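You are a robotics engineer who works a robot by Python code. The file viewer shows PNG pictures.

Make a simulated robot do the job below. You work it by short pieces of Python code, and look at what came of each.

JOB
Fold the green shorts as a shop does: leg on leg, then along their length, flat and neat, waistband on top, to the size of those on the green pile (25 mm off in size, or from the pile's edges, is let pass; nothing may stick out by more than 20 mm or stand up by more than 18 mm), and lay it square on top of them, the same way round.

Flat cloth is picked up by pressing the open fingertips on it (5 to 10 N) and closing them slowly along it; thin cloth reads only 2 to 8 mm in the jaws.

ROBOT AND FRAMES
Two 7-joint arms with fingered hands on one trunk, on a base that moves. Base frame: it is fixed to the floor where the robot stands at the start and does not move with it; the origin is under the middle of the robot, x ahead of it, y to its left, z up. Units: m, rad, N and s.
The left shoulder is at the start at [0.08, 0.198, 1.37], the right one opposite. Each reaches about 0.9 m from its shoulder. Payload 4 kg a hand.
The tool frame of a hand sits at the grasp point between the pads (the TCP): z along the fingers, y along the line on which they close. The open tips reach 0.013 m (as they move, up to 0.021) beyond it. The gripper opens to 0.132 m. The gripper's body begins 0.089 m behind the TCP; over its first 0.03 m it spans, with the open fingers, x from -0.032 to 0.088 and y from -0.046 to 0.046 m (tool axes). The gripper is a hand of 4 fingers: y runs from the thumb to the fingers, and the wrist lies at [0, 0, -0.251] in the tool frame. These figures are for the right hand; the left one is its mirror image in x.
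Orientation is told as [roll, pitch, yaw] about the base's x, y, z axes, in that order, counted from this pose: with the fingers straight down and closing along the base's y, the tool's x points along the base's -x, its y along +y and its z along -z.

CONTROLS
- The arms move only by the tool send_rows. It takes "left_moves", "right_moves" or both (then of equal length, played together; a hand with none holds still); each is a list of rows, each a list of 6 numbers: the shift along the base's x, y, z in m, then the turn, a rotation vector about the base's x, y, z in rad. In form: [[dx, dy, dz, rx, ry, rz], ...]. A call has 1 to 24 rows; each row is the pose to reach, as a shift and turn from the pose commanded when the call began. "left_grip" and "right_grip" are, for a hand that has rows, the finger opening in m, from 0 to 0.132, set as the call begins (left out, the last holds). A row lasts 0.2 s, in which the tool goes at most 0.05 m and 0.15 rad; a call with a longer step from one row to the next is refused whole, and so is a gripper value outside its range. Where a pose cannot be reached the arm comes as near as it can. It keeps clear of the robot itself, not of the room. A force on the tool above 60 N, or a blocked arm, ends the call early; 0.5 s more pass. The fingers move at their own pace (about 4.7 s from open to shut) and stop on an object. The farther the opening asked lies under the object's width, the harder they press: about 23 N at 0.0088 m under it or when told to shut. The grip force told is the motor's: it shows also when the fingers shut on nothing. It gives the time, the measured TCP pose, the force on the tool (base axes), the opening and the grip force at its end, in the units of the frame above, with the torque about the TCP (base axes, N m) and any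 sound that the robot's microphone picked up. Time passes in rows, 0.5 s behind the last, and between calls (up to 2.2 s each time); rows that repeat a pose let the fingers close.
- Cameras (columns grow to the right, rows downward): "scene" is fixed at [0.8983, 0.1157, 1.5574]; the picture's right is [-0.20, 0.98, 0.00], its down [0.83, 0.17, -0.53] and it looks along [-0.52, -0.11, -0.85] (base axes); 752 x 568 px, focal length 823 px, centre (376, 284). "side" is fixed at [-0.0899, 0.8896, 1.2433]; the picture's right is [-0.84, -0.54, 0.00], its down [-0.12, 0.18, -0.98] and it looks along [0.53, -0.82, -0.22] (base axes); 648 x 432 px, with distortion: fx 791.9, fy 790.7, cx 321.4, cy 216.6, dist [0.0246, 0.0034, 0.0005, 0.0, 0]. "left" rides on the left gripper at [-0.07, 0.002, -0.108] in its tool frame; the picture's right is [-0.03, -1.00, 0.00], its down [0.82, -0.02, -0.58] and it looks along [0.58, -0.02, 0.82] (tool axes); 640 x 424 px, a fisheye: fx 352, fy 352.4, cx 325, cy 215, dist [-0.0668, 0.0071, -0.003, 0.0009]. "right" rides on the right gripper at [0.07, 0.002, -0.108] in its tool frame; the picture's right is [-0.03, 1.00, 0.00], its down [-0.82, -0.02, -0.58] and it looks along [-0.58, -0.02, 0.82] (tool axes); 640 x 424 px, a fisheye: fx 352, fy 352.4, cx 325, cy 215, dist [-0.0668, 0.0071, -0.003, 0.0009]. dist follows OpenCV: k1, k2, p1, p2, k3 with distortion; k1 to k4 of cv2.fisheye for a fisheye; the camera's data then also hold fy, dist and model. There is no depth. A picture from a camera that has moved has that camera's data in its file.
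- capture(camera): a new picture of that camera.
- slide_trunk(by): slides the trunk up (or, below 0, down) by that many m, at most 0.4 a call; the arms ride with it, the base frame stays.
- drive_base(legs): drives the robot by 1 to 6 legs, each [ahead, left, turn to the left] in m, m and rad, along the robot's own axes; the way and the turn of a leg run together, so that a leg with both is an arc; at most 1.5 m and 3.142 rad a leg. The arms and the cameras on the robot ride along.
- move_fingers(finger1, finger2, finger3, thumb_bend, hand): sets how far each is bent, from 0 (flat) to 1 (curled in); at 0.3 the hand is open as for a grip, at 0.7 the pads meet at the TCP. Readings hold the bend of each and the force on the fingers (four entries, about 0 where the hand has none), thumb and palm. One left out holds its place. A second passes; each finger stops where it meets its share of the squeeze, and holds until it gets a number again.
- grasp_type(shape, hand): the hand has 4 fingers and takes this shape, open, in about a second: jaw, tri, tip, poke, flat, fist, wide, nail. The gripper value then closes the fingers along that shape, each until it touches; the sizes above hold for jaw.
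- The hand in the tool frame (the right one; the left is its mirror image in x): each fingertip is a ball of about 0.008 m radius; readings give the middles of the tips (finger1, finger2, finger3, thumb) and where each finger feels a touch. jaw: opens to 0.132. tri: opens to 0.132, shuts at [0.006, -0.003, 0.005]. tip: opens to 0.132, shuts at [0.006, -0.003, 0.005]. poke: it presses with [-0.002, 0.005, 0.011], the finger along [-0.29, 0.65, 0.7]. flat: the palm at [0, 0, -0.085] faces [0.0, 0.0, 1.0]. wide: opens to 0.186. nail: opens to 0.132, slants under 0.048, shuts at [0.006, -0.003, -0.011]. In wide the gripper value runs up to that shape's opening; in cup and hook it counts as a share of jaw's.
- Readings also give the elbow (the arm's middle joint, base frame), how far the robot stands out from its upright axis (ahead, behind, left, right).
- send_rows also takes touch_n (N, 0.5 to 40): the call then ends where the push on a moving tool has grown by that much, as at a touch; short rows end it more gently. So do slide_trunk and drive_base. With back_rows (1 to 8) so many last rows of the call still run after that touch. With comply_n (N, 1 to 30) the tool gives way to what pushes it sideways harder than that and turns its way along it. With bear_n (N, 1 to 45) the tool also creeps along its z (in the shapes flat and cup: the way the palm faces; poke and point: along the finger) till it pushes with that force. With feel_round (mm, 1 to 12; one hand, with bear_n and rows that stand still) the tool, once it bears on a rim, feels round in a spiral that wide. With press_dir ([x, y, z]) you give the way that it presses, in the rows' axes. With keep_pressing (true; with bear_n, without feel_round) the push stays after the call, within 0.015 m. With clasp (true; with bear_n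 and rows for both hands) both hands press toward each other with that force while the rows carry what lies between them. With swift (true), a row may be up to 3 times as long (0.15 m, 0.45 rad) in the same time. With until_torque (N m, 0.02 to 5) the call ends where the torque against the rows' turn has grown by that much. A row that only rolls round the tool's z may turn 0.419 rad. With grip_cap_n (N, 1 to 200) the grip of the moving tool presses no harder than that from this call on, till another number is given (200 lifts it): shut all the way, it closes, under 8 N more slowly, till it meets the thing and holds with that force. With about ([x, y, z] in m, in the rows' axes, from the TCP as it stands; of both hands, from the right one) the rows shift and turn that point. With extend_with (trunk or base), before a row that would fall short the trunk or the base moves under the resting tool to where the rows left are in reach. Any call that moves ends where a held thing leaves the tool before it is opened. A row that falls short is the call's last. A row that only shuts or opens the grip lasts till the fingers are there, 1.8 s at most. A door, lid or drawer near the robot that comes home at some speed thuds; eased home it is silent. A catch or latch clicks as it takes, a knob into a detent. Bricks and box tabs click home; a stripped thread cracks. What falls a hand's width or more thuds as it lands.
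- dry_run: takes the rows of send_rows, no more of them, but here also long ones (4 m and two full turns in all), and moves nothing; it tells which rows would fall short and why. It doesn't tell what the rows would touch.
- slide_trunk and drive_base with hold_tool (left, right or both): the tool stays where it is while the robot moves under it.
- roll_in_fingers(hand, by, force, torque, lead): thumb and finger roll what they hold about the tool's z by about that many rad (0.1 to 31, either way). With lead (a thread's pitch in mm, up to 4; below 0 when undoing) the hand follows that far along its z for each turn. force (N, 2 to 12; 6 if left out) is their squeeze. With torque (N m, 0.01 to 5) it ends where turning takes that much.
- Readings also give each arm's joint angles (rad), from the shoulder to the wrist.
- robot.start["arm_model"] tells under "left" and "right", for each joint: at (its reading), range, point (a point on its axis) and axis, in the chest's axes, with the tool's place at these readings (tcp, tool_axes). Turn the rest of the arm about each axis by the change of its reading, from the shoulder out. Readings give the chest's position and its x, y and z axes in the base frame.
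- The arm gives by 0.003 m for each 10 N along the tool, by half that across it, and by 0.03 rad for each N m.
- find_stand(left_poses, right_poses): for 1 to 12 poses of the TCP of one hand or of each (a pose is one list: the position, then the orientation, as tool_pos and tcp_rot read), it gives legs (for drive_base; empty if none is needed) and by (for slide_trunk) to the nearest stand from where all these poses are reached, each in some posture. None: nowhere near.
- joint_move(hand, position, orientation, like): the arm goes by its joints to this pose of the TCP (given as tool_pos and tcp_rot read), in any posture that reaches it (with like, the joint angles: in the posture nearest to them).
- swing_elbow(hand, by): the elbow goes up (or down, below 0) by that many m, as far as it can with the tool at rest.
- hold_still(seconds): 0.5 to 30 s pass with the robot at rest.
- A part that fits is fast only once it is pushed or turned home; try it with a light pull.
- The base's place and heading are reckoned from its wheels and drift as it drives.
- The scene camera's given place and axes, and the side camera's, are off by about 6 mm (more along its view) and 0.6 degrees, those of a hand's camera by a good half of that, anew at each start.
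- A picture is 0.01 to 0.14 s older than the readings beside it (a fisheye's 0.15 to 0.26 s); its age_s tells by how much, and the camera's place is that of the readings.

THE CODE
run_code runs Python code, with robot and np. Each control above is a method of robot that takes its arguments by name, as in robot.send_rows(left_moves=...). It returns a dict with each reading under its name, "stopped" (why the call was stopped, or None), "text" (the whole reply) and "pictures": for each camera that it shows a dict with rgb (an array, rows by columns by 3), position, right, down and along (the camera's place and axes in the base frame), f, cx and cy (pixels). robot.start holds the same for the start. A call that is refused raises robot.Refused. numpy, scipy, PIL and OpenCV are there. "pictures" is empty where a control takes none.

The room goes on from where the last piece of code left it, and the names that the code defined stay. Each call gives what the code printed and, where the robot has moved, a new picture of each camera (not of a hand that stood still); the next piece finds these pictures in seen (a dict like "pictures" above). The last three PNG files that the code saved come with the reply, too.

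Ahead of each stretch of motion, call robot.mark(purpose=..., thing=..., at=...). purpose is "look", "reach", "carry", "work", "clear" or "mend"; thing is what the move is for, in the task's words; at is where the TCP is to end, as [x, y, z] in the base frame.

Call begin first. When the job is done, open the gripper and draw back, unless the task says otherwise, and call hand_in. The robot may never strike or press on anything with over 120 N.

Request:
begin()

```text
The code runs in /workdir/runs/start0.
time_s: 0.0
left_tool_pos: [0.3638, 0.136, 0.9994]
left_tcp_rot: [0.0, 0.0, 0.0]
left_ft_force: [0.0, 0.0, 0.0]
left_torque: [0.0, 0.0, 0.0]
left_gripper_width: 0.132
left_gripper_force: 0.0
left_shape: jaw
left_bend: [0.3, 0.3, 0.3, 0.3]
left_finger forces: [0.0, 0.0, 0.1, 0.0, 0.1, 0.0]
left_fingertips: [[-0.0185, 0.0734, 0.0049], [0.0177, 0.0739, 0.005], [0.0172, -0.0737, 0.0041], [-0.0178, -0.0737, 0.0047]]
left_joint angles: [-0.215, -0.925, 1.58, 1.344, 2.028, 2.66, -2.471]
left_elbow: [0.077, 0.198, 1.157]
right_tool_pos: [0.3682, -0.1241, 1.0298]
right_tcp_rot: [0.003, -0.003, 0.002]
right_ft_force: [0.0, 0.0, 0.0]
right_torque: [0.0, 0.0, 0.0]
right_gripper_width: 0.132
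right_gripper_force: 0.1
right_shape: jaw
right_bend: [0.3, 0.3, 0.3, 0.3]
right_finger forces: [0.1, 0.0, 0.0, 0.0, 0.0, 0.0]
right_fingertips: [[0.0175, 0.0742, 0.0048], [-0.0182, 0.0744, 0.0052], [-0.0171, -0.0736, 0.0044], [0.0179, -0.0748, 0.0056]]
right_joint angles: [-0.25, -0.904, 1.66, 1.309, 1.848, 2.861, 0.524]
right_elbow: [0.089, -0.195, 1.169]
trunk travel left (down, up): [-0.779, 0.061]
robot x, y, heading: [0.0001, -0.0004, 0.001]
stands out: [0.46, 0.28, 0.29, 0.3]
chest position: [0.0012, 0.0, 1.3696]
chest axes: [[1.0, 0.0, -0.0009], [0.0, 1.0, 0.0], [0.0009, 0.0, 1.0]]
at 0 s; pictures: scene, right, left, side
```

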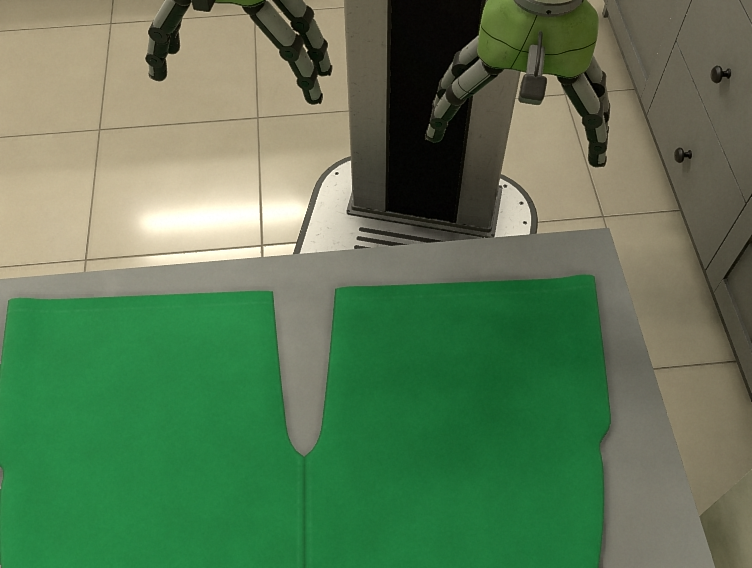

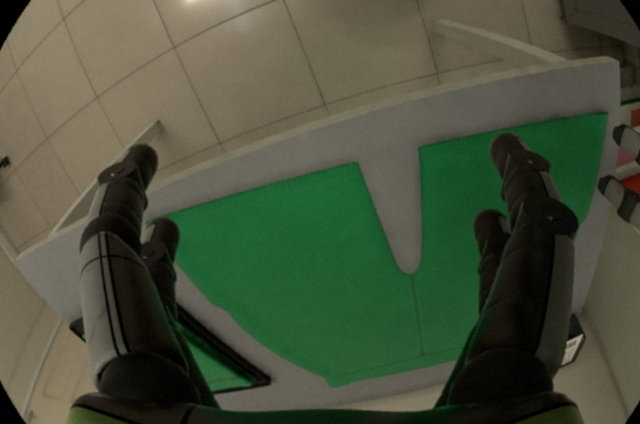

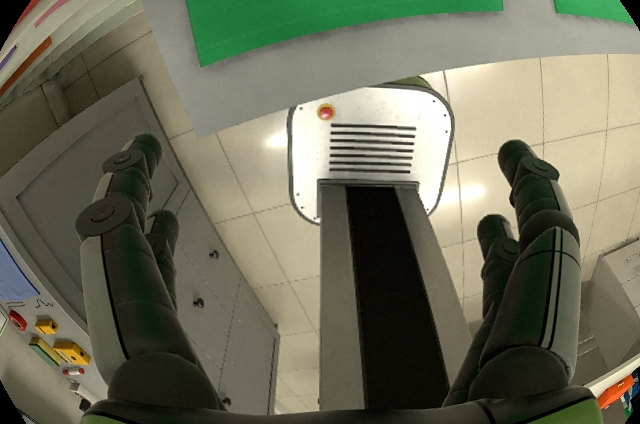

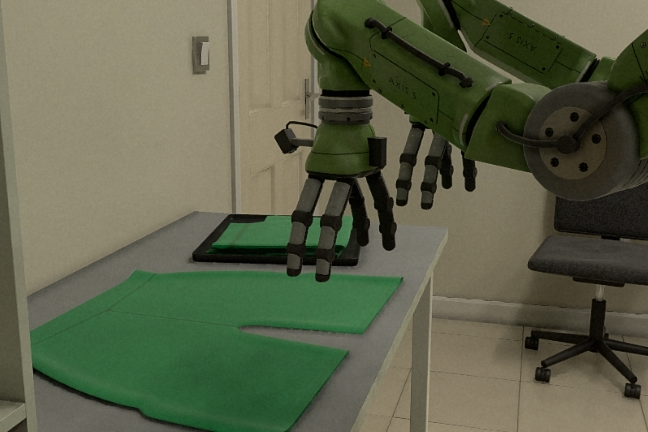

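```python
import numpy as np, cv2
from PIL import Image
S=robot.start
print(S.keys())
for k,p in S['pictures'].items():
    print(k,{a:b for a,b in p.items() if a!='rgb'})
    Image.fromarray(p['rgb']).save(f'start_{k}.png')
print(S['arm_model'])
import os; print(os.getcwd(), os.listdir('.'))
for k in ['side','right']:
    im=Image.fromarray(S['pictures'][k]['rgb']); im.resize((im.width*2,im.height*2),Image.LANCZOS).save(f'big_{k}.png')
```

```text
dict_keys(['stopped', 'text', 'time_s', 'left_tool_pos', 'left_tcp_rot', 'left_ft_force', 'left_torque', 'left_gripper_width', 'left_gripper_force', 'left_shape', 'left_bend', 'left_finger forces', 'left_fingertips', 'left_joint angles', 'left_elbow', 'right_tool_pos', 'right_tcp_rot', 'right_ft_force', 'right_torque', 'right_gripper_width', 'right_gripper_force', 'right_shape', 'right_bend', 'right_finger forces', 'right_fingertips', 'right_joint angles', 'right_elbow', 'trunk travel left (down, up)', 'robot x, y, heading', 'stands out', 'chest position', 'chest axes', 'pictures', 'arm_model'])
scene {'position': array([0.8983, 0.1157, 1.5574]), 'right': array([-0.2046,  0.9788,  0.    ]), 'down': array([ 0.8279,  0.173 , -0.5336]), 'along': array([-0.5223, -0.1092, -0.8458]), 'f': 823.0, 'cx': 376.0, 'cy': 284.0, 'age_s': 0.06}
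right {'position': array([ 0.2985, -0.1231,  1.138 ]), 'right': array([0.0231, 0.9997, 0.0035]), 'down': array([ 0.8138, -0.0208,  0.5807]), 'along': array([ 0.5807, -0.0106, -0.8141]), 'f': 352.0, 'cx': 325.0, 'cy': 215.0, 'fy': 352.4, 'dist': array([-0.0668,  0.0071, -0.003 ,  0.0009]), 'model': 'fisheye', 'age_s': 0.227}
left {'position': array([0.4346, 0.1377, 1.1076]), 'right': array([ 2.630e-02, -9.997e-01, -2.000e-04]), 'down': array([-0.8161, -0.0215,  0.5776]), 'along': array([-0.5774, -0.0151, -0.8163]), 'f': 352.0, 'cx': 325.0, 'cy': 215.0, 'fy': 352.4, 'dist': array([-0.0668,  0.0071, -0.003 ,  0.0009]), 'model': 'fisheye', 'age_s': 0.163}
side {'position': array([-0.0899,  0.8896,  1.2433]), 'right': array([-0.8399, -0.5427,  0.    ]), 'down': array([-0.1181,  0.1828, -0.976 ]), 'along': array([ 0.5297, -0.8198, -0.2176]), 'f': 791.9, 'cx': 321.4, 'cy': 216.6, 'fy': 790.7, 'dist': array([0.0246, 0.0034, 0.0005, 0.    , 0.    ]), 'model': 'radial', 'age_s': 0.064}
{'left': {'at': [-0.21398, -0.92433, 1.57952, 1.34338, 2.02737, 2.66023, -2.47139], 'range': [[-1.8675, 1.8675], [-1.15192, 2.16421], [-0.45379, 1.65806], [0.03491, 2.56563], [-2.86234, 2.86234], [-2.86234, 2.86234], [-3.00197, 3.00197]], 'point': [[0.0787, 0.1975, 0.1003], [0.0788, 0.1975, 0.0002], [-0.0521, 0.226, -0.1011], [0.0759, 0.1982, -0.2122], [0.1773, 0.1762, -0.2043], [0.3617, 0.1361, -0.1181], [0.3618, 0.136, -0.1881]], 'axis': [[-0.0009, 0.0, 1.0], [-0.2123, -0.9772, -0.0002], [-0.2123, -0.9772, -0.0002], [-0.2123, -0.9772, -0.0002], [-0.8888, 0.1931, -0.4157], [-0.6792, 0.5381, 0.4991], [-0.0013, 0.0005, 1.0]], 'slides': [False, False, False, False, False, False, False], 'tcp': [0.362, 0.136, -0.3694], 'tool_axes': [[-1.0, 0.0, -0.0012], [0.0, 1.0, -0.0005], [0.0013, -0.0005, -1.0]]},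 'right': {'at': [-0.24906, -0.90356, 1.66051, 1.3083, 1.84813, 2.86059, 0.52412], 'range': [[-1.8675, 1.8675], [-1.15192, 2.16421], [-0.45379, 1.65806], [0.03491, 2.56563], [-2.86234, 2.86234], [-2.86234, 2.86234], [-3.00197, 3.00197]], 'point': [[0.0787, -0.1975, 0.1003], [0.0788, -0.1975, 0.0002], [-0.049, -0.2301, -0.1038], [0.0883, -0.1952, -0.201], [0.1881, -0.1698, -0.1863], [0.365, -0.1248, -0.0877], [0.3654, -0.1246, -0.1577]], 'axis': [[0.0009, 0.0, -1.0], [0.2465, -0.9691, 0.0002], [0.2465, -0.9691, 0.0002], [0.2465, -0.9691, 0.0002], [0.8526, 0.2169, 0.4754], [0.7518, 0.4357, -0.495], [0.0053, 0.0027, -1.0]], 'slides': [False, False, False, False, False, False, False], 'tcp': [0.3664, -0.1241, -0.339], 'tool_axes': [[-1.0, -0.0014, -0.0053], [-0.0014, 1.0, 0.0027], [0.0053, 0.0027, -1.0]]}}
/workdir/runs/start0 ['start_scene.png', 'start_side.png', 'now.json', '.link', '.new', '.mark', '.shown', 'start_right.png', 'printed.txt', 'start_left.png', 'pics']
at 0 s; pictures: start_side.png, big_side.png, big_right.png
```

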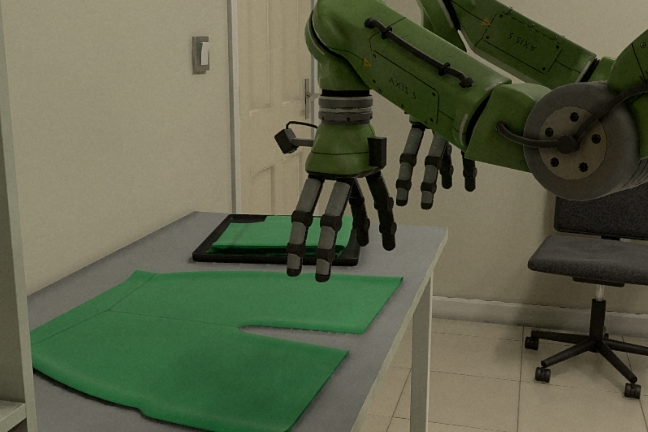

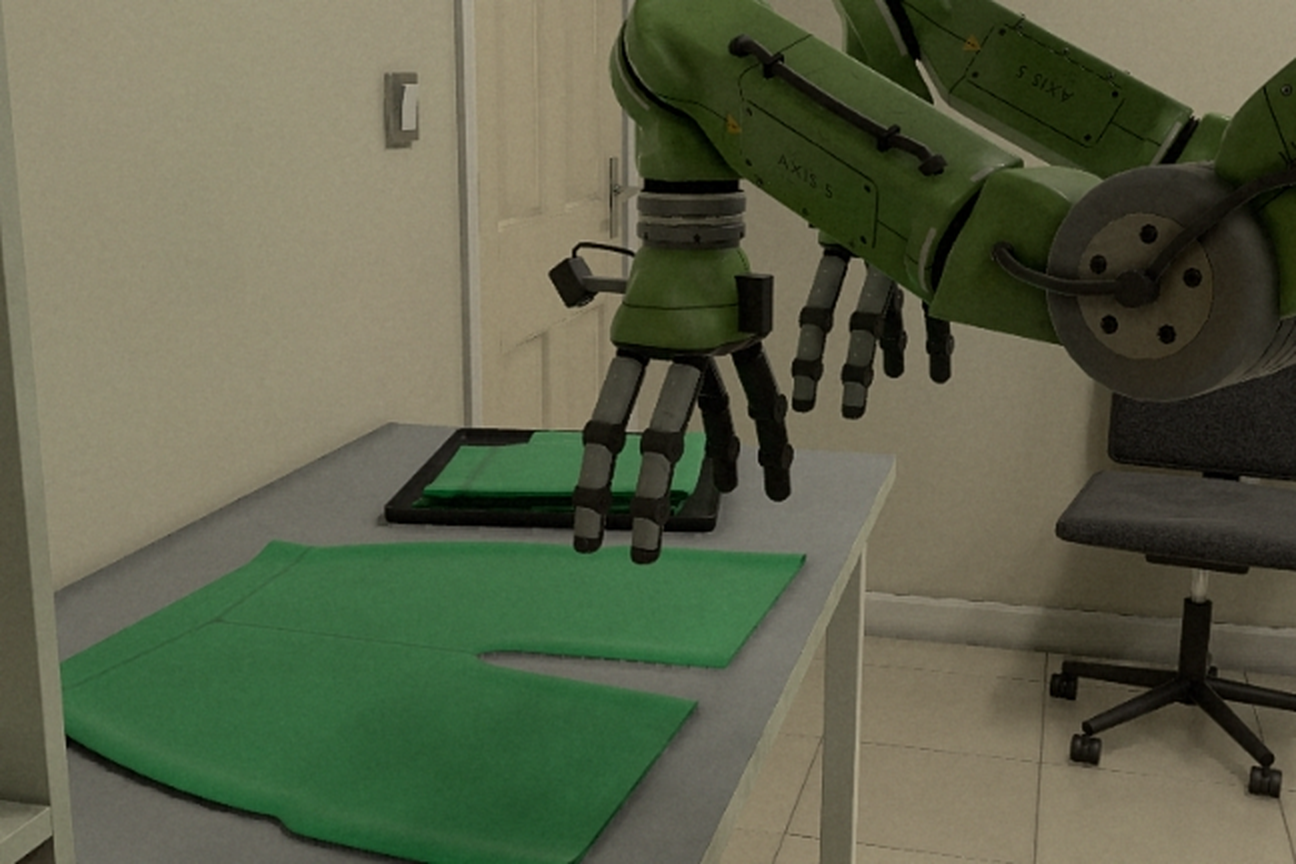

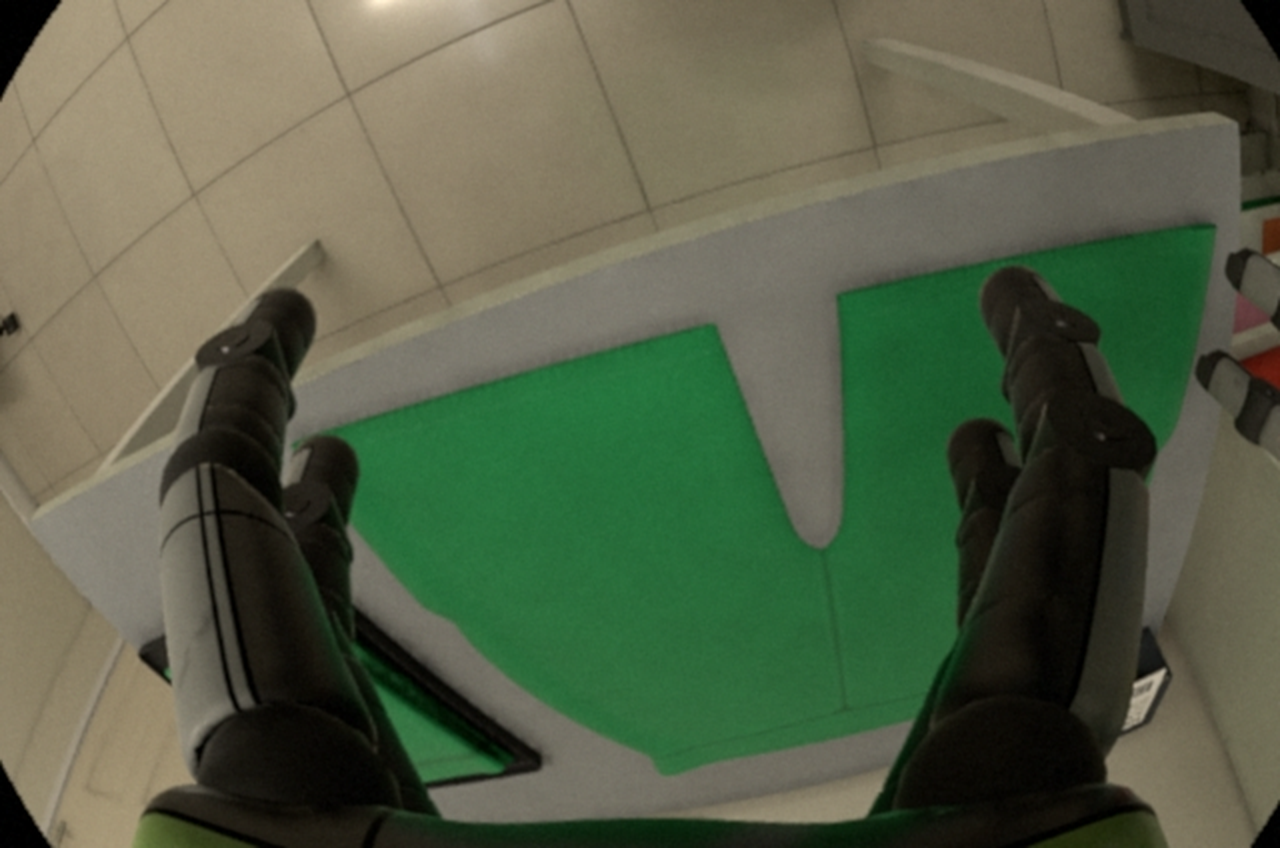

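```python
def ray(p,u,v):
    f=p['f']; fy=p.get('fy',f)
    K=np.array([[f,0,p['cx']],[0,fy,p['cy']],[0,0,1.]])
    pt=np.array([[[u,v]]],float)
    m=p.get('model')
    if m=='fisheye':
        xd=(u-p['cx'])/f; yd=(v-p['cy'])/fy; td=np.hypot(xd,yd); th=td
        k=p['dist']
        for _ in range(20):
            g=th*(1+k[0]*th**2+k[1]*th**4+k[2]*th**6+k[3]*th**8)-td
            dg=1+3*k[0]*th**2+5*k[1]*th**4+7*k[2]*th**6+9*k[3]*th**8
            th-=g/dg
        s=np.sin(th)/max(td,1e-9); d=np.array([xd*s,yd*s,np.cos(th)])
    elif m=='radial':
        q=cv2.undistortPoints(pt,K,np.array(p['dist']))[0,0]; d=np.array([q[0],q[1],1.])
    else:
        d=np.array([(u-p['cx'])/f,(v-p['cy'])/fy,1.])
    R=np.array([p['right'],p['down'],p['along']]).T
    d=R@d
    return np.array(p['position']),d/np.linalg.norm(d)
def proj(p,X):
    X=np.atleast_2d(np.array(X,float))
    R=np.array([p['right'],p['down'],p['along']])
    c=(X-np.array(p['position']))@R.T
    f=p['f']; fy=p.get('fy',f); m=p.get('model')
    if m=='fisheye':
        r=np.hypot(c[:,0],c[:,1]); th=np.arctan2(r,c[:,2]); k=p['dist']
        td=th*(1+k[0]*th**2+k[1]*th**4+k[2]*th**6+k[3]*th**8)
        s=td/np.maximum(r,1e-9); x=c[:,0]*s; y=c[:,1]*s
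        x[th>1.45]=1e3
    else:
        x=c[:,0]/c[:,2]; y=c[:,1]/c[:,2]
        if m=='radial':
            k=p['dist']; r2=x*x+y*y; rad=1+k[0]*r2+k[1]*r2**2+k[4]*r2**3
            x,y=x*rad+2*k[2]*x*y+k[3]*(r2+2*x*x), y*rad+k[2]*(r2+2*y*y)+2*k[3]*x*y
        x[c[:,2]<=0]=1e3
    return np.stack([x*f+p['cx'],y*fy+p['cy']],1)
def onz(p,u,v,z):
    o,d=ray(p,u,v); return o+d*(z-o[2])/d[2]
def tri(obs):
    A=np.zeros((3,3));b=np.zeros(3);rs=[]
    for p,u,v in obs:
        o,d=ray(p,u,v); M=np.eye(3)-np.outer(d,d); A+=M;b+=M@o; rs.append((o,M))
    X=np.linalg.solve(A,b)
    return X,[round(float(np.linalg.norm(M@(X-o))),4) for o,M in rs]
P=S['pictures']
np.set_printoptions(precision=4,suppress=True)
feat={'Lin':[('scene',336,288),('side',348.5,351),('right',419,147.5)],
'Rin':[('scene',273,291),('side',363,333.5),('right',358,162)],
'crotch':[('scene',304,457),('side',239,327),('right',410,274)],
'Rout':[('scene',9,298),('side',403,277)],
'Lout':[('scene',594,275),('right',607,113),('left',200,66)],
'tabL':[('scene',611,228),('left',196,139),('right',618,60)],
'tabR':[('side',447.5,228),('right',16,259)],
'waistR':[('side',136,271),('right',332,387)],
'wbmid':[('side',109,311),('right',423,355)],
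'traycorner':[('side',192,254),('right',270,381)]}
for k,o in feat.items():
    print(k,*tri([(P[c],u,v) for c,u,v in o]))
def topdown(p,z,x0,x1,y0,y1,res=0.001):
    # image: up = +x, left = +y
    xs=np.arange(x1,x0,-res); ys=np.arange(y1,y0,-res)
    X,Y=np.meshgrid(xs,ys,indexing='ij')
    uv=proj(p,np.stack([X.ravel(),Y.ravel(),np.full(X.size,z)],1)).astype(np.float32)
    im=cv2.remap(p['rgb'],uv[:,0].reshape(X.shape),uv[:,1].reshape(X.shape),cv2.INTER_CUBIC)
    return im
def grid(im,x0,x1,y0,y1,res=0.001,step=0.1):
    im=im.copy()
    for x in np.arange(np.ceil(x0/step)*step,x1,step):
        r=int(round((x1-x)/res)); cv2.line(im,(0,r),(im.shape[1],r),(255,255,0),1); cv2.putText(im,f'{x:.2f}',(2,r-2),0,0.4,(255,0,0),1)
    for y in np.arange(np.ceil(y0/step)*step,y1,step):
        c=int(round((y1-y)/res)); cv2.line(im,(c,0),(c,im.shape[0]),(255,255,0),1); cv2.putText(im,f'{y:.2f}',(c+2,12),0,0.4,(255,0,0),1)
    return im
```

```text
Lin [ 0.4509 -0.0235  0.8089] [0.0019, 0.003, 0.0034]
Rin [ 0.4671 -0.0891  0.8103] [0.0025, 0.0021, 0.0027]
crotch [ 0.6401 -0.0105  0.8086] [0.0023, 0.0041, 0.0045]
Rout [ 0.5376 -0.3533  0.8208] [0.0015, 0.0015]
Lout [0.38   0.2466 0.8088] [0.0031, 0.0024, 0.0021]
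tabL [0.3026 0.2638 0.7967] [0.0024, 0.0018, 0.0013]
tabR [ 0.6077 -0.7152  0.8313] [0.0027, 0.0027]
waistR [ 0.9746 -0.1224  0.8145] [0.0064, 0.0064]
wbmid [0.8618 0.0485 0.8102] [0.0037, 0.0037]
traycorner [ 0.9447 -0.247   0.8203] [0.0098, 0.0098]
at 0 s; pictures: none, as the robot has not moved
```

```python
B=(0.25,1.25,-0.85,0.45)
for k in ['scene','side','right']:
    Image.fromarray(grid(topdown(P[k],0.808,*B,res=0.00125),*B,res=0.00125)).save(f'td_{k}.png')
```

```text
at 0 s; pictures: td_scene.png, td_side.png, td_right.png
```

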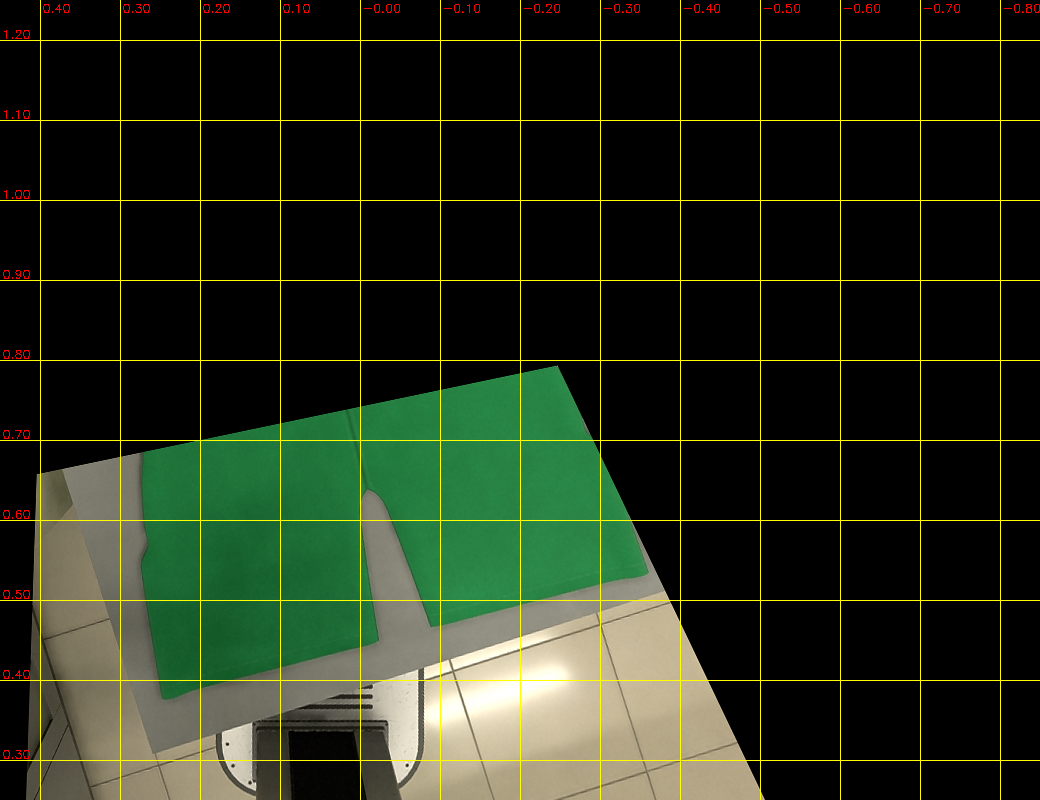

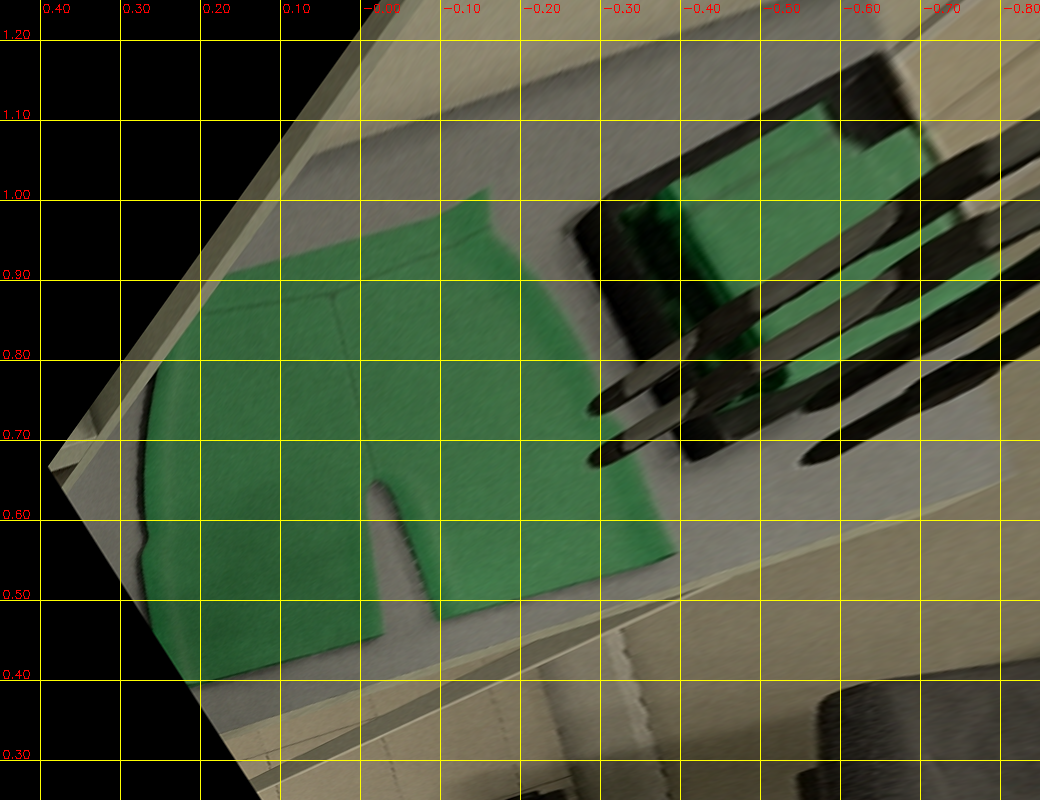

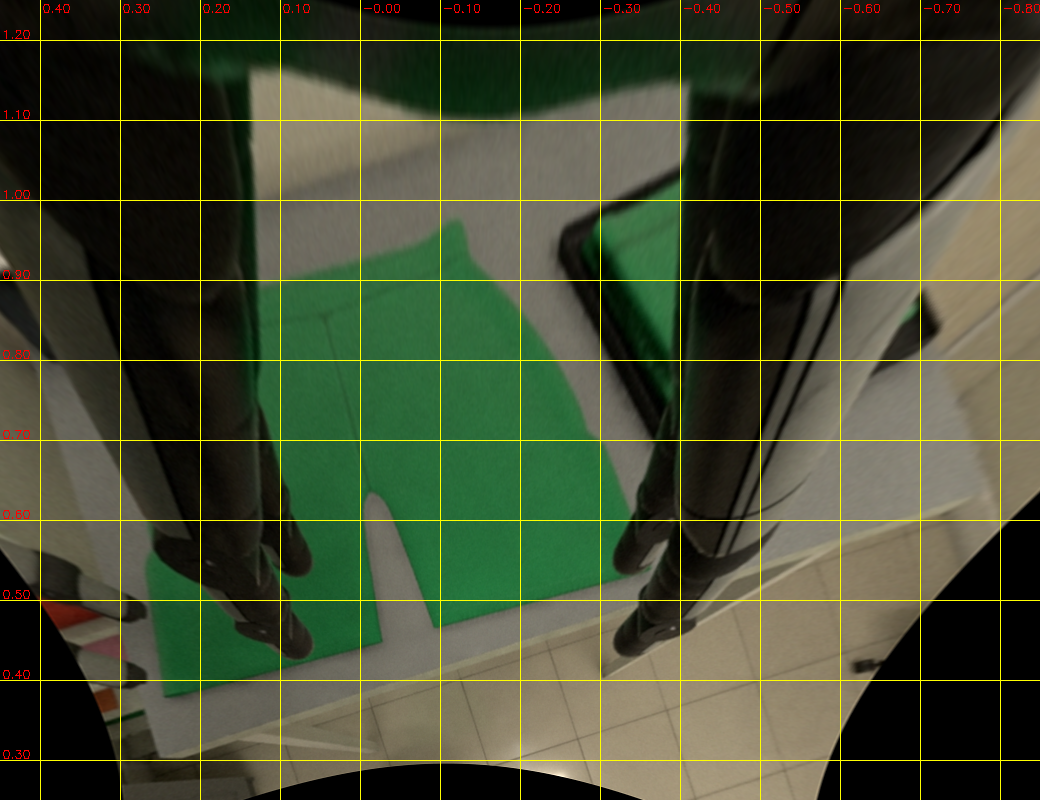

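```python
def avgcap(cam,n=6):
    ims=[];p=None
    for i in range(n):
        r=robot.capture(camera=cam); p=r['pictures'][cam]; ims.append(p['rgb'].astype(float))
    q=dict(p); q['rgb']=np.clip(np.mean(ims,0),0,255).astype(np.uint8); return q
A={c:avgcap(c,8) for c in ['side','right','scene','left']}
def crop(p,box,s,name,gain=1.0,gamma=1.0):
    a=p['rgb'].astype(float)/255
    a=np.clip((a*gain)**gamma,0,1)*255
    im=Image.fromarray(a.astype(np.uint8)).crop(box); im.resize((im.width*s,im.height*s),Image.BICUBIC).save(name)
crop(A['side'],(180,200,420,290),6,'c1.png',1.5,0.8)
crop(A['side'],(20,255,420,432),3,'c2.png',1.5,0.9)
crop(A['right'],(50,270,350,424),4,'c3.png',1.5,0.8)
```

```text
at 0 s; pictures: c1.png, c2.png, c3.png
```

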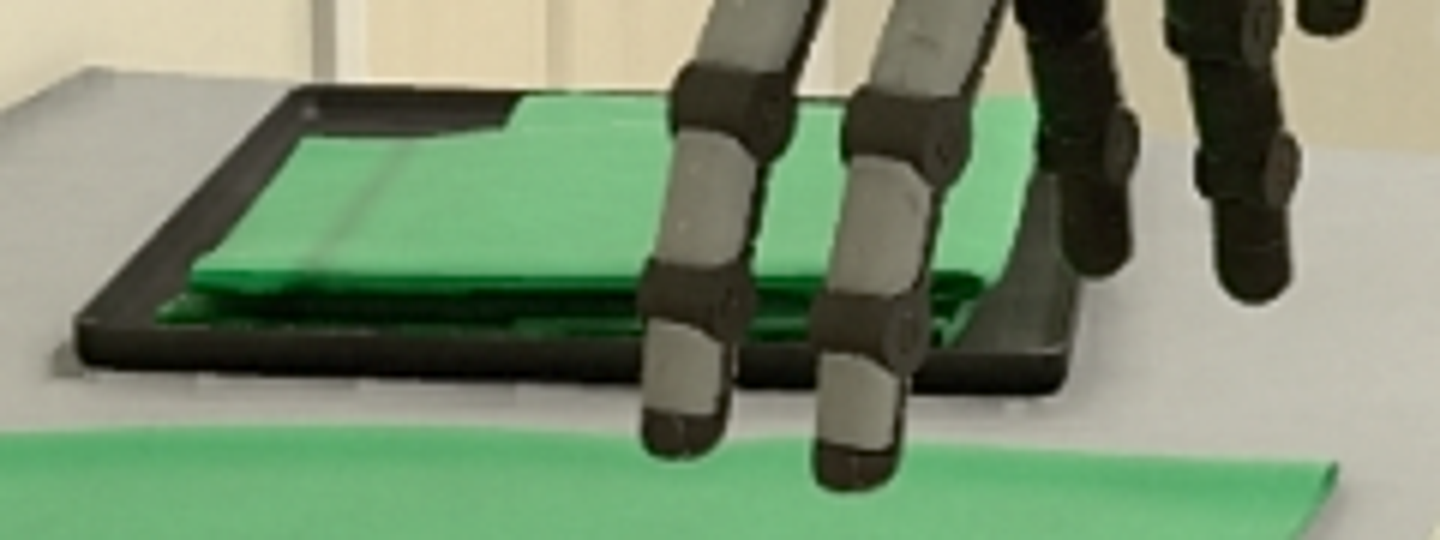

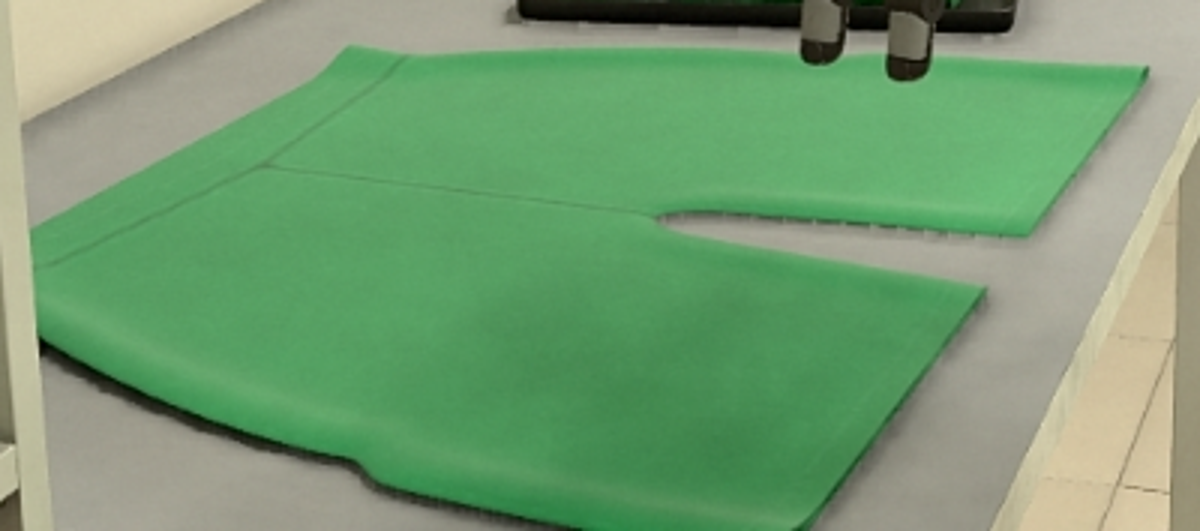

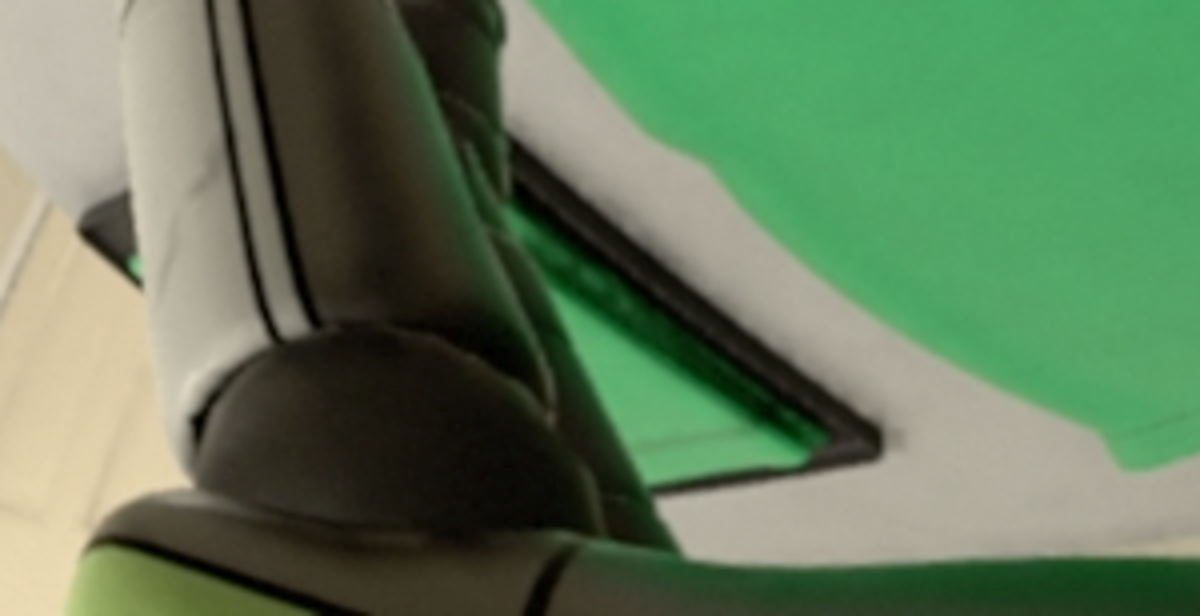

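```python
def big(p,name,s=2,gain=1.0,gamma=1.0):
    crop(p,(0,0,p['rgb'].shape[1],p['rgb'].shape[0]),s,name,gain,gamma)
big(A['left'],'c1.png',2,1.1,0.8); big(A['scene'],'c2.png',2,1.1,0.8); big(A['right'],'c3.png',2,1.3,0.8)
```

```text
at 0 s; pictures: c1.png, c2.png, c3.png
```

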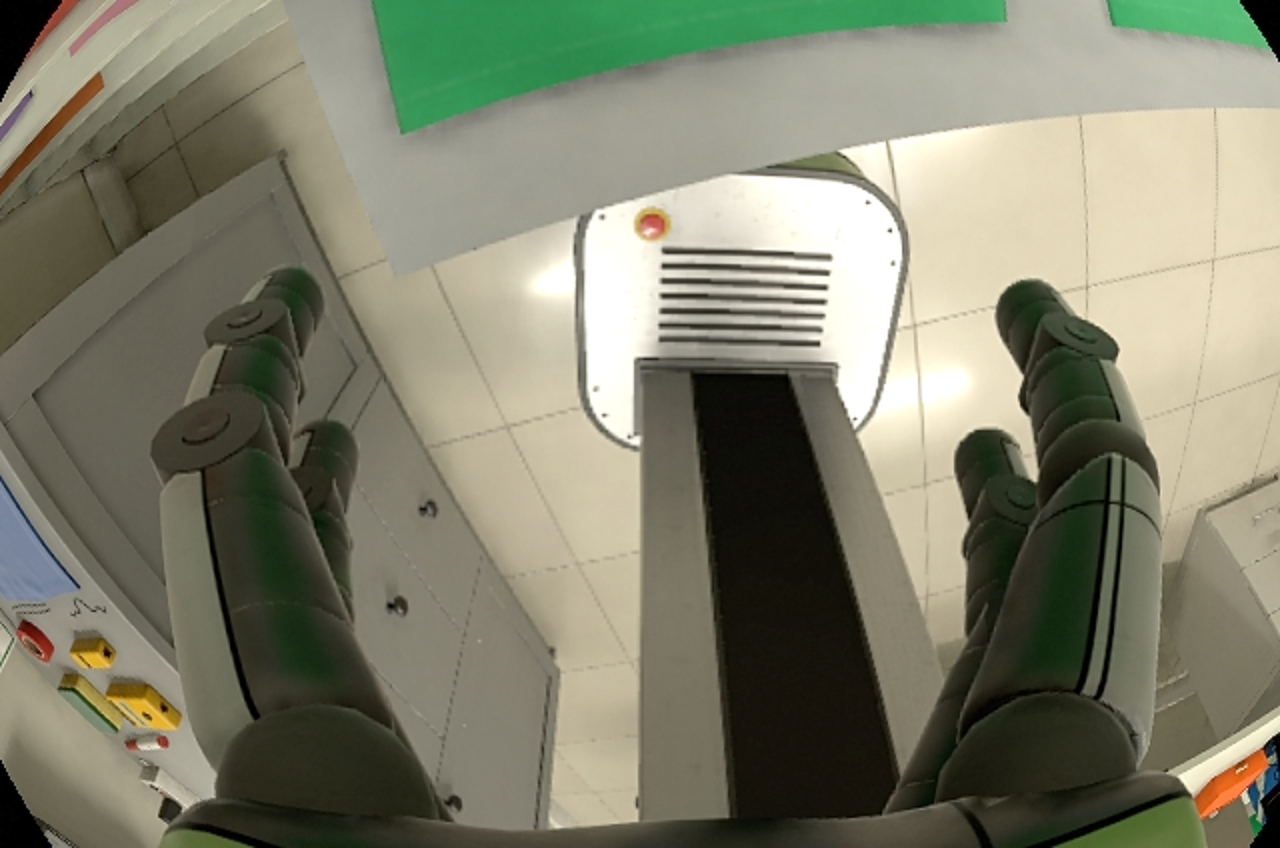

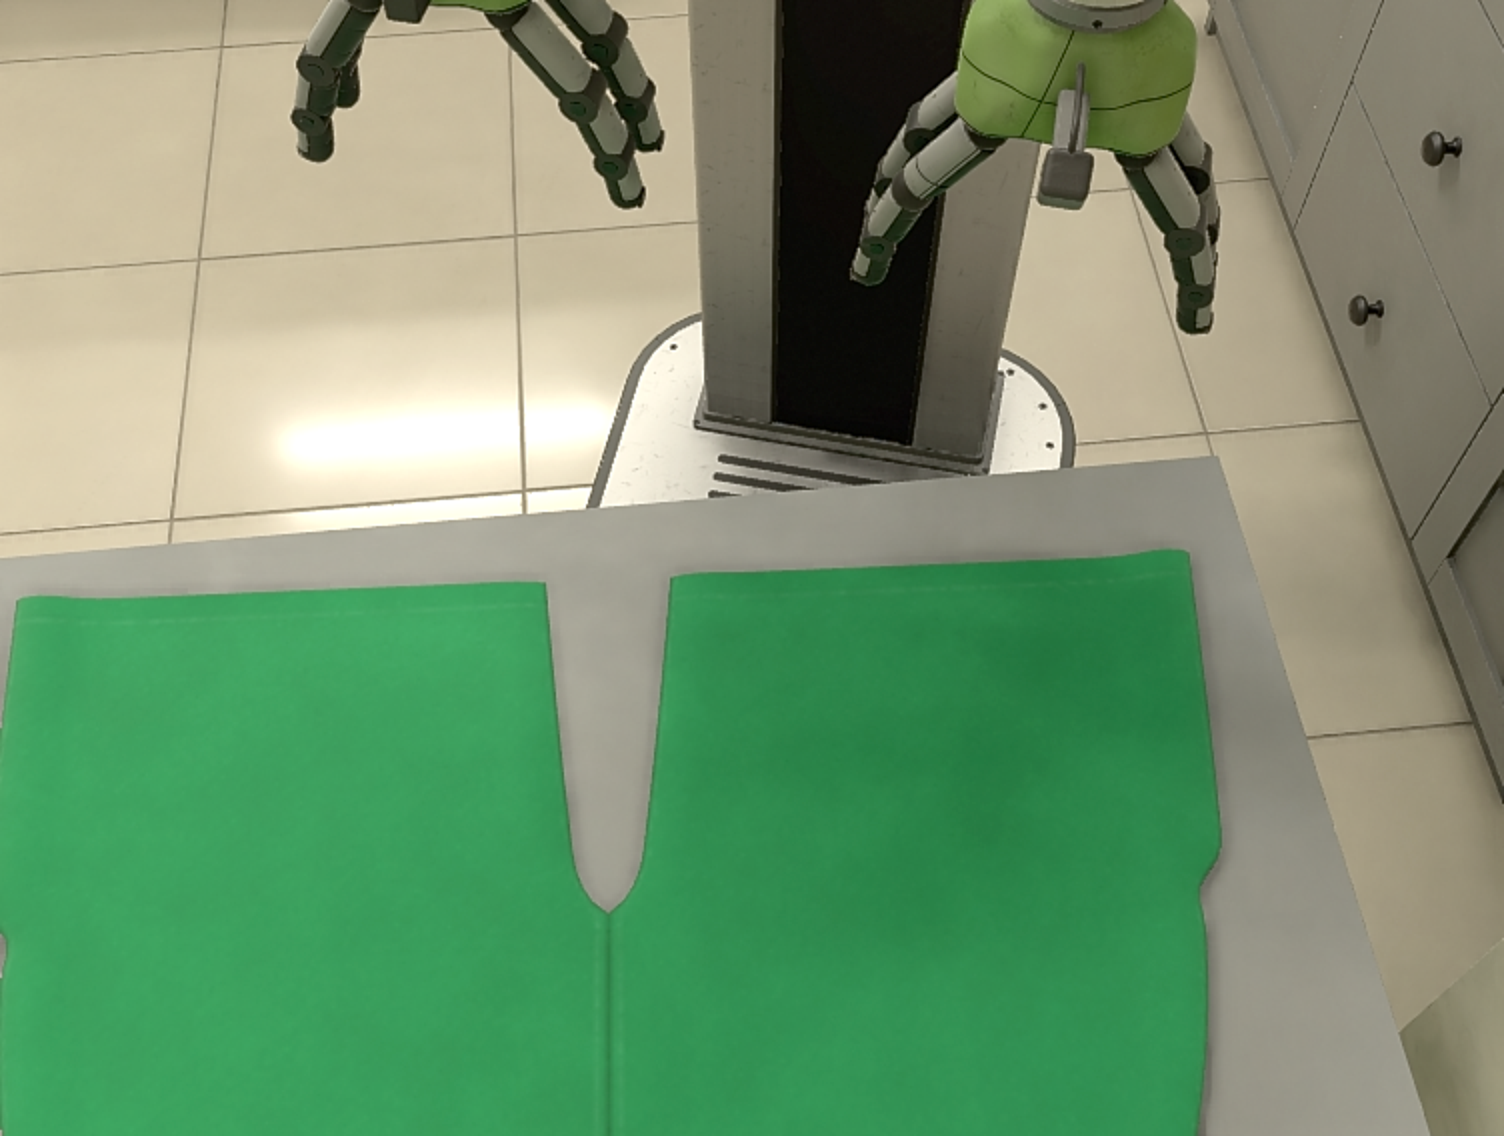

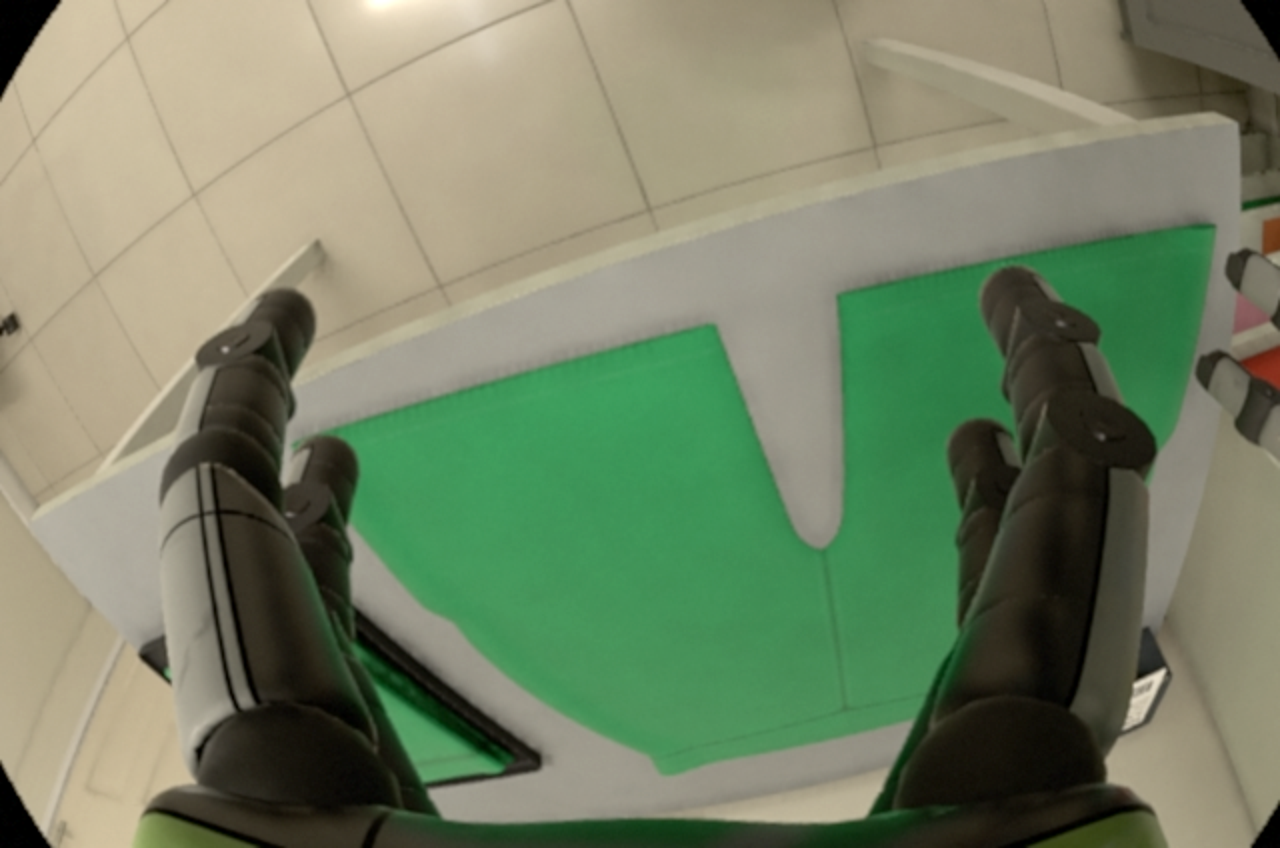

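```python
print('col R',tri([(A['scene'],352,207),(A['left'],417,187)]))
print('col L',tri([(A['scene'],492,230),(A['left'],321,184)]))
print('col L back', onz(A['scene'],500,187,0.27))
for uv in [(288,125),(454,125),(400,84),(318,223),(427,217),(326,112)]:
    print('base',uv,onz(A['left'],*uv,0.26))
print('leg L foot',onz(A['right'],434,26,0),'leg R foot',onz(A['right'],160,126,0))
print('cab corner',tri([(A['left'],142,78),(A['right'],563,20)]), onz(A['left'],142,78,0), onz(A['left'],277,326,0))
print('shelf', onz(A['left'],142,12,0), onz(A['right'],583,315,0))
for uv in [(17,0),(26,300),(34,432)]:
    o,d=ray(A['side'],*uv); print('shelf edge ray',[ (o+d*t).round(3) for t in (0.6,0.7,0.8,0.9)])
print('scene shelf',[onz(A['scene'],700,515,z) for z in (0,0.5,0.8)],[onz(A['scene'],752,471,z) for z in (0,0.5,0.8)])
print('chair',onz(A['side'],542,381,0),onz(A['side'],531,348,0),onz(A['side'],632,398,0))
# pile
print('pile wb left corner',tri([(A['side'],180+195/6,200+268/6),(A['right'],50+808/4,270+462/4)]))
print('pile wb seam left',tri([(A['side'],180+312/6,200+270/6),(A['right'],50+745/4,270+428/4)]))
for uv in [(195,268),(305,138),(505,128),(522,97),(1040,97),(990,272)]:
    print(uv,onz(A['side'],180+uv[0]/6,200+uv[1]/6,0.84))
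```

```text
col R (array([-0.0321, -0.1248,  0.3088]), [0.0013, 0.0013])
col L (array([-0.0159,  0.139 ,  0.334 ]), [0.003, 0.003])
col L back [-0.1717  0.1451  0.27  ]
base (288, 125) [0.115  0.2243 0.26  ]
base (454, 125) [ 0.1397 -0.2164  0.26  ]
base (400, 84) [ 0.2379 -0.0537  0.26  ]
base (318, 223) [-0.1948  0.1422  0.26  ]
base (427, 217) [-0.1642 -0.1908  0.26  ]
base (326, 112) [0.1522 0.1278 0.26  ]
leg L foot [0.3649 0.2341 0.    ] leg R foot [ 0.6873 -0.7437  0.    ]
cab corner (array([0.2318, 0.753 , 0.0362]), [0.0023, 0.0023]) [0.2229 0.7754 0.    ] [-1.0732  0.352   0.    ]
shelf [0.4695 0.754  0.    ] [2.0852 1.7859 0.    ]
shelf edge ray [array([0.39, 0.53, 1.27]), array([0.47 , 0.47 , 1.274]), array([0.55 , 0.41 , 1.278]), array([0.629, 0.35 , 1.283])]
shelf edge ray [array([0.374, 0.554, 1.064]), array([0.452, 0.498, 1.034]), array([0.529, 0.443, 1.004]), array([0.606, 0.387, 0.975])]
shelf edge ray [array([0.348, 0.575, 0.98 ]), array([0.421, 0.523, 0.936]), array([0.494, 0.471, 0.892]), array([0.567, 0.418, 0.848])]
scene shelf [array([0.3188, 0.6236, 0.    ]), array([0.5048, 0.4606, 0.5   ]), array([0.6165, 0.3627, 0.8   ])] [array([0.2096, 0.7233, 0.    ]), array([0.4307, 0.5282, 0.5   ]), array([0.5634, 0.4112, 0.8   ])]
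chair [ 0.7157 -1.8724  0.    ] [ 0.8554 -2.1677  0.    ] [ 0.4047 -1.906   0.    ]
pile wb left corner (array([ 0.9207, -0.2783,  0.8402]), [0.0051, 0.0051])
pile wb seam left (array([ 0.8914, -0.3038,  0.838 ]), [0.0052, 0.0052])
(195, 268) [ 0.935  -0.2916  0.84  ]
(305, 138) [ 1.0275 -0.463   0.84  ]
(505, 128) [ 0.9745 -0.5174  0.84  ]
(522, 97) [ 1.0016 -0.5645  0.84  ]
(1040, 97) [ 0.8315 -0.6744  0.84  ]
(990, 272) [ 0.7075 -0.4321  0.84  ]
at 0 s; pictures: none, as the robot has not moved
```

```python
from scipy.spatial.transform import Rotation as Rot
from scipy.optimize import least_squares
AM=S['arm_model']
R0=np.diag([-1.,1,-1])
def Rtool(rpy): return Rot.from_euler('xyz',rpy).as_matrix()@R0
def rpy_of(R): return Rot.from_matrix(R@R0.T).as_euler('xyz')
def rod(a,t):
    K=np.array([[0,-a[2],a[1]],[a[2],0,-a[0]],[-a[1],a[0],0]]); return np.eye(3)+np.sin(t)*K+(1-np.cos(t))*K@K
AMn={h:dict(at=np.array(m['at']),pt=np.array(m['point']),ax=np.array(m['axis'])/np.linalg.norm(m['axis'],axis=1)[:,None],rng=np.array(m['range']),tcp=np.array(m['tcp']),R=np.array(m['tool_axes'])) for h,m in AM.items()}
def fk(h,q):
    m=AMn[h]; R=np.eye(3); t=np.zeros(3); pts=[];axs=[]
    for i in range(7):
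        pts.append(R@m['pt'][i]+t); axs.append(R@m['ax'][i])
        Ri=rod(m['ax'][i],q[i]-m['at'][i]); ti=m['pt'][i]-Ri@m['pt'][i]
        t=R@ti+t; R=R@Ri
    return R@m['tcp']+t, R@m['R'].T, np.array(pts), np.array(axs)
def ik(h,p,R,q0,it=60):
    m=AMn[h]; q=np.array(q0,float); lo,hi=m['rng'].T; lo=lo+0.03; hi=hi-0.03
    for _ in range(it):
        pp,RR,pts,axs=fk(h,q)
        e=np.r_[p-pp,0.3*Rot.from_matrix(R@RR.T).as_rotvec()]
        if np.linalg.norm(e)<2e-4: break
        J=np.vstack([np.cross(axs,pp-pts).T,0.3*axs.T])
        free=np.ones(7,bool)
        for _2 in range(3):
            Jf=J*free; dq=Jf.T@np.linalg.solve(Jf@Jf.T+1e-4*np.eye(6),e)
            bad=((q<=lo+1e-6)&(dq<0))|((q>=hi-1e-6)&(dq>0))
            if not bad.any(): break
            free&=~bad
        s=max(1,np.abs(dq).max()/0.3); q=np.clip(q+dq/s,lo,hi)
    return q,np.linalg.norm(e)
for h in AMn:
    p,R,pts,axs=fk(h,AMn[h]['at']); print(h,p,rpy_of(R),np.linalg.norm(np.diff(pts,axis=0),axis=1),np.linalg.norm(pts[5]-pts[3]))
# shorts frame
O=np.array([0.459,-0.056]); th=np.arctan2(0.0485+0.056,0.8618-0.459); print(np.degrees(th))
for k in ['scene','right']:
    pass
zc=0.806
pts_sc={n:onz(A['scene'],u/2,v/2,z) for n,u,v,z in [('Rout',17,598,0.812),('Rin',545,583,zc),('Lin',672,576,zc),('Lout',1189,551,0.812),('crotch',608,913,zc),('seam',608,1135,zc),('tabL',1220,456,0.8),('tabedge',0,558,0.8),('tabLfar',1432,1135,0.8)]}
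pts_r={n:onz(A['right'],u/2,v/2,z) for n,u,v,z in [('Rin',715,324,zc),('Lin',838,295,zc),('Lout',1214,226,0.812),('crotch',820,548,zc),('wbmid',846,709,zc),('wR',666,775,0.815),('wRseam',652,757,0.812),('wmid',851,735,zc),('tabL',1238,126,0.8),('tabR',35,520,0.8),('box',1145,630,0.8)]}
pts_l={n:onz(A['left'],u/2,v/2,z) for n,u,v,z in [('Rin',1112,26,zc),('Lin',1005,22,zc),('Lout',401,134,0.812),('tabL',393,278,0.8),('tabedge',1215,108,0.8)]}
for nm,d in [('scene',pts_sc),('right',pts_r),('left',pts_l)]:
    print(nm); [print('  ',k,v) for k,v in d.items()]
```

```text
left [ 0.362   0.136  -0.3694] [-0.0005 -0.0012  0.    ] [0.1001 0.168  0.1718 0.1041 0.2075 0.07  ] 0.30723421033472176
right [ 0.3664 -0.1241 -0.339 ] [ 0.0027 -0.0053  0.0014] [0.1001 0.168  0.1718 0.104  0.2075 0.07  ] 0.3071741200036227
14.54383399345571
scene
   Rout [ 0.536  -0.3575  0.812 ]
   Rin [ 0.4663 -0.0881  0.806 ]
   Lin [ 0.4481 -0.0224  0.806 ]
   Lout [0.3792 0.2478 0.812 ]
   crotch [ 0.6387 -0.0087  0.806 ]
   seam [0.7383 0.017  0.806 ]
   tabL [0.3025 0.2629 0.8   ]
   tabedge [ 0.5083 -0.3854  0.8   ]
   tabLfar [0.6617 0.3767 0.8   ]
right
   Rin [ 0.4674 -0.0914  0.806 ]
   Lin [ 0.45   -0.0257  0.806 ]
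   Lout [0.3792 0.2395 0.812 ]
   crotch [ 0.6376 -0.0132  0.806 ]
   wbmid [0.8597 0.0482 0.806 ]
   wR [ 0.9615 -0.121   0.815 ]
   wRseam [ 0.924  -0.1345  0.812 ]
   wmid [0.9148 0.065  0.806 ]
   tabL [0.3063 0.2613 0.8   ]
   tabR [ 0.6382 -0.7705  0.8   ]
   box [0.8179 0.4001 0.8   ]
left
   Rin [ 0.4698 -0.0882  0.806 ]
   Lin [ 0.4523 -0.0232  0.806 ]
   Lout [0.3815 0.2457 0.812 ]
   tabL [0.3059 0.2619 0.8   ]
   tabedge [ 0.4498 -0.1837  0.8   ]
at 0 s; pictures: none, as the robot has not moved
```

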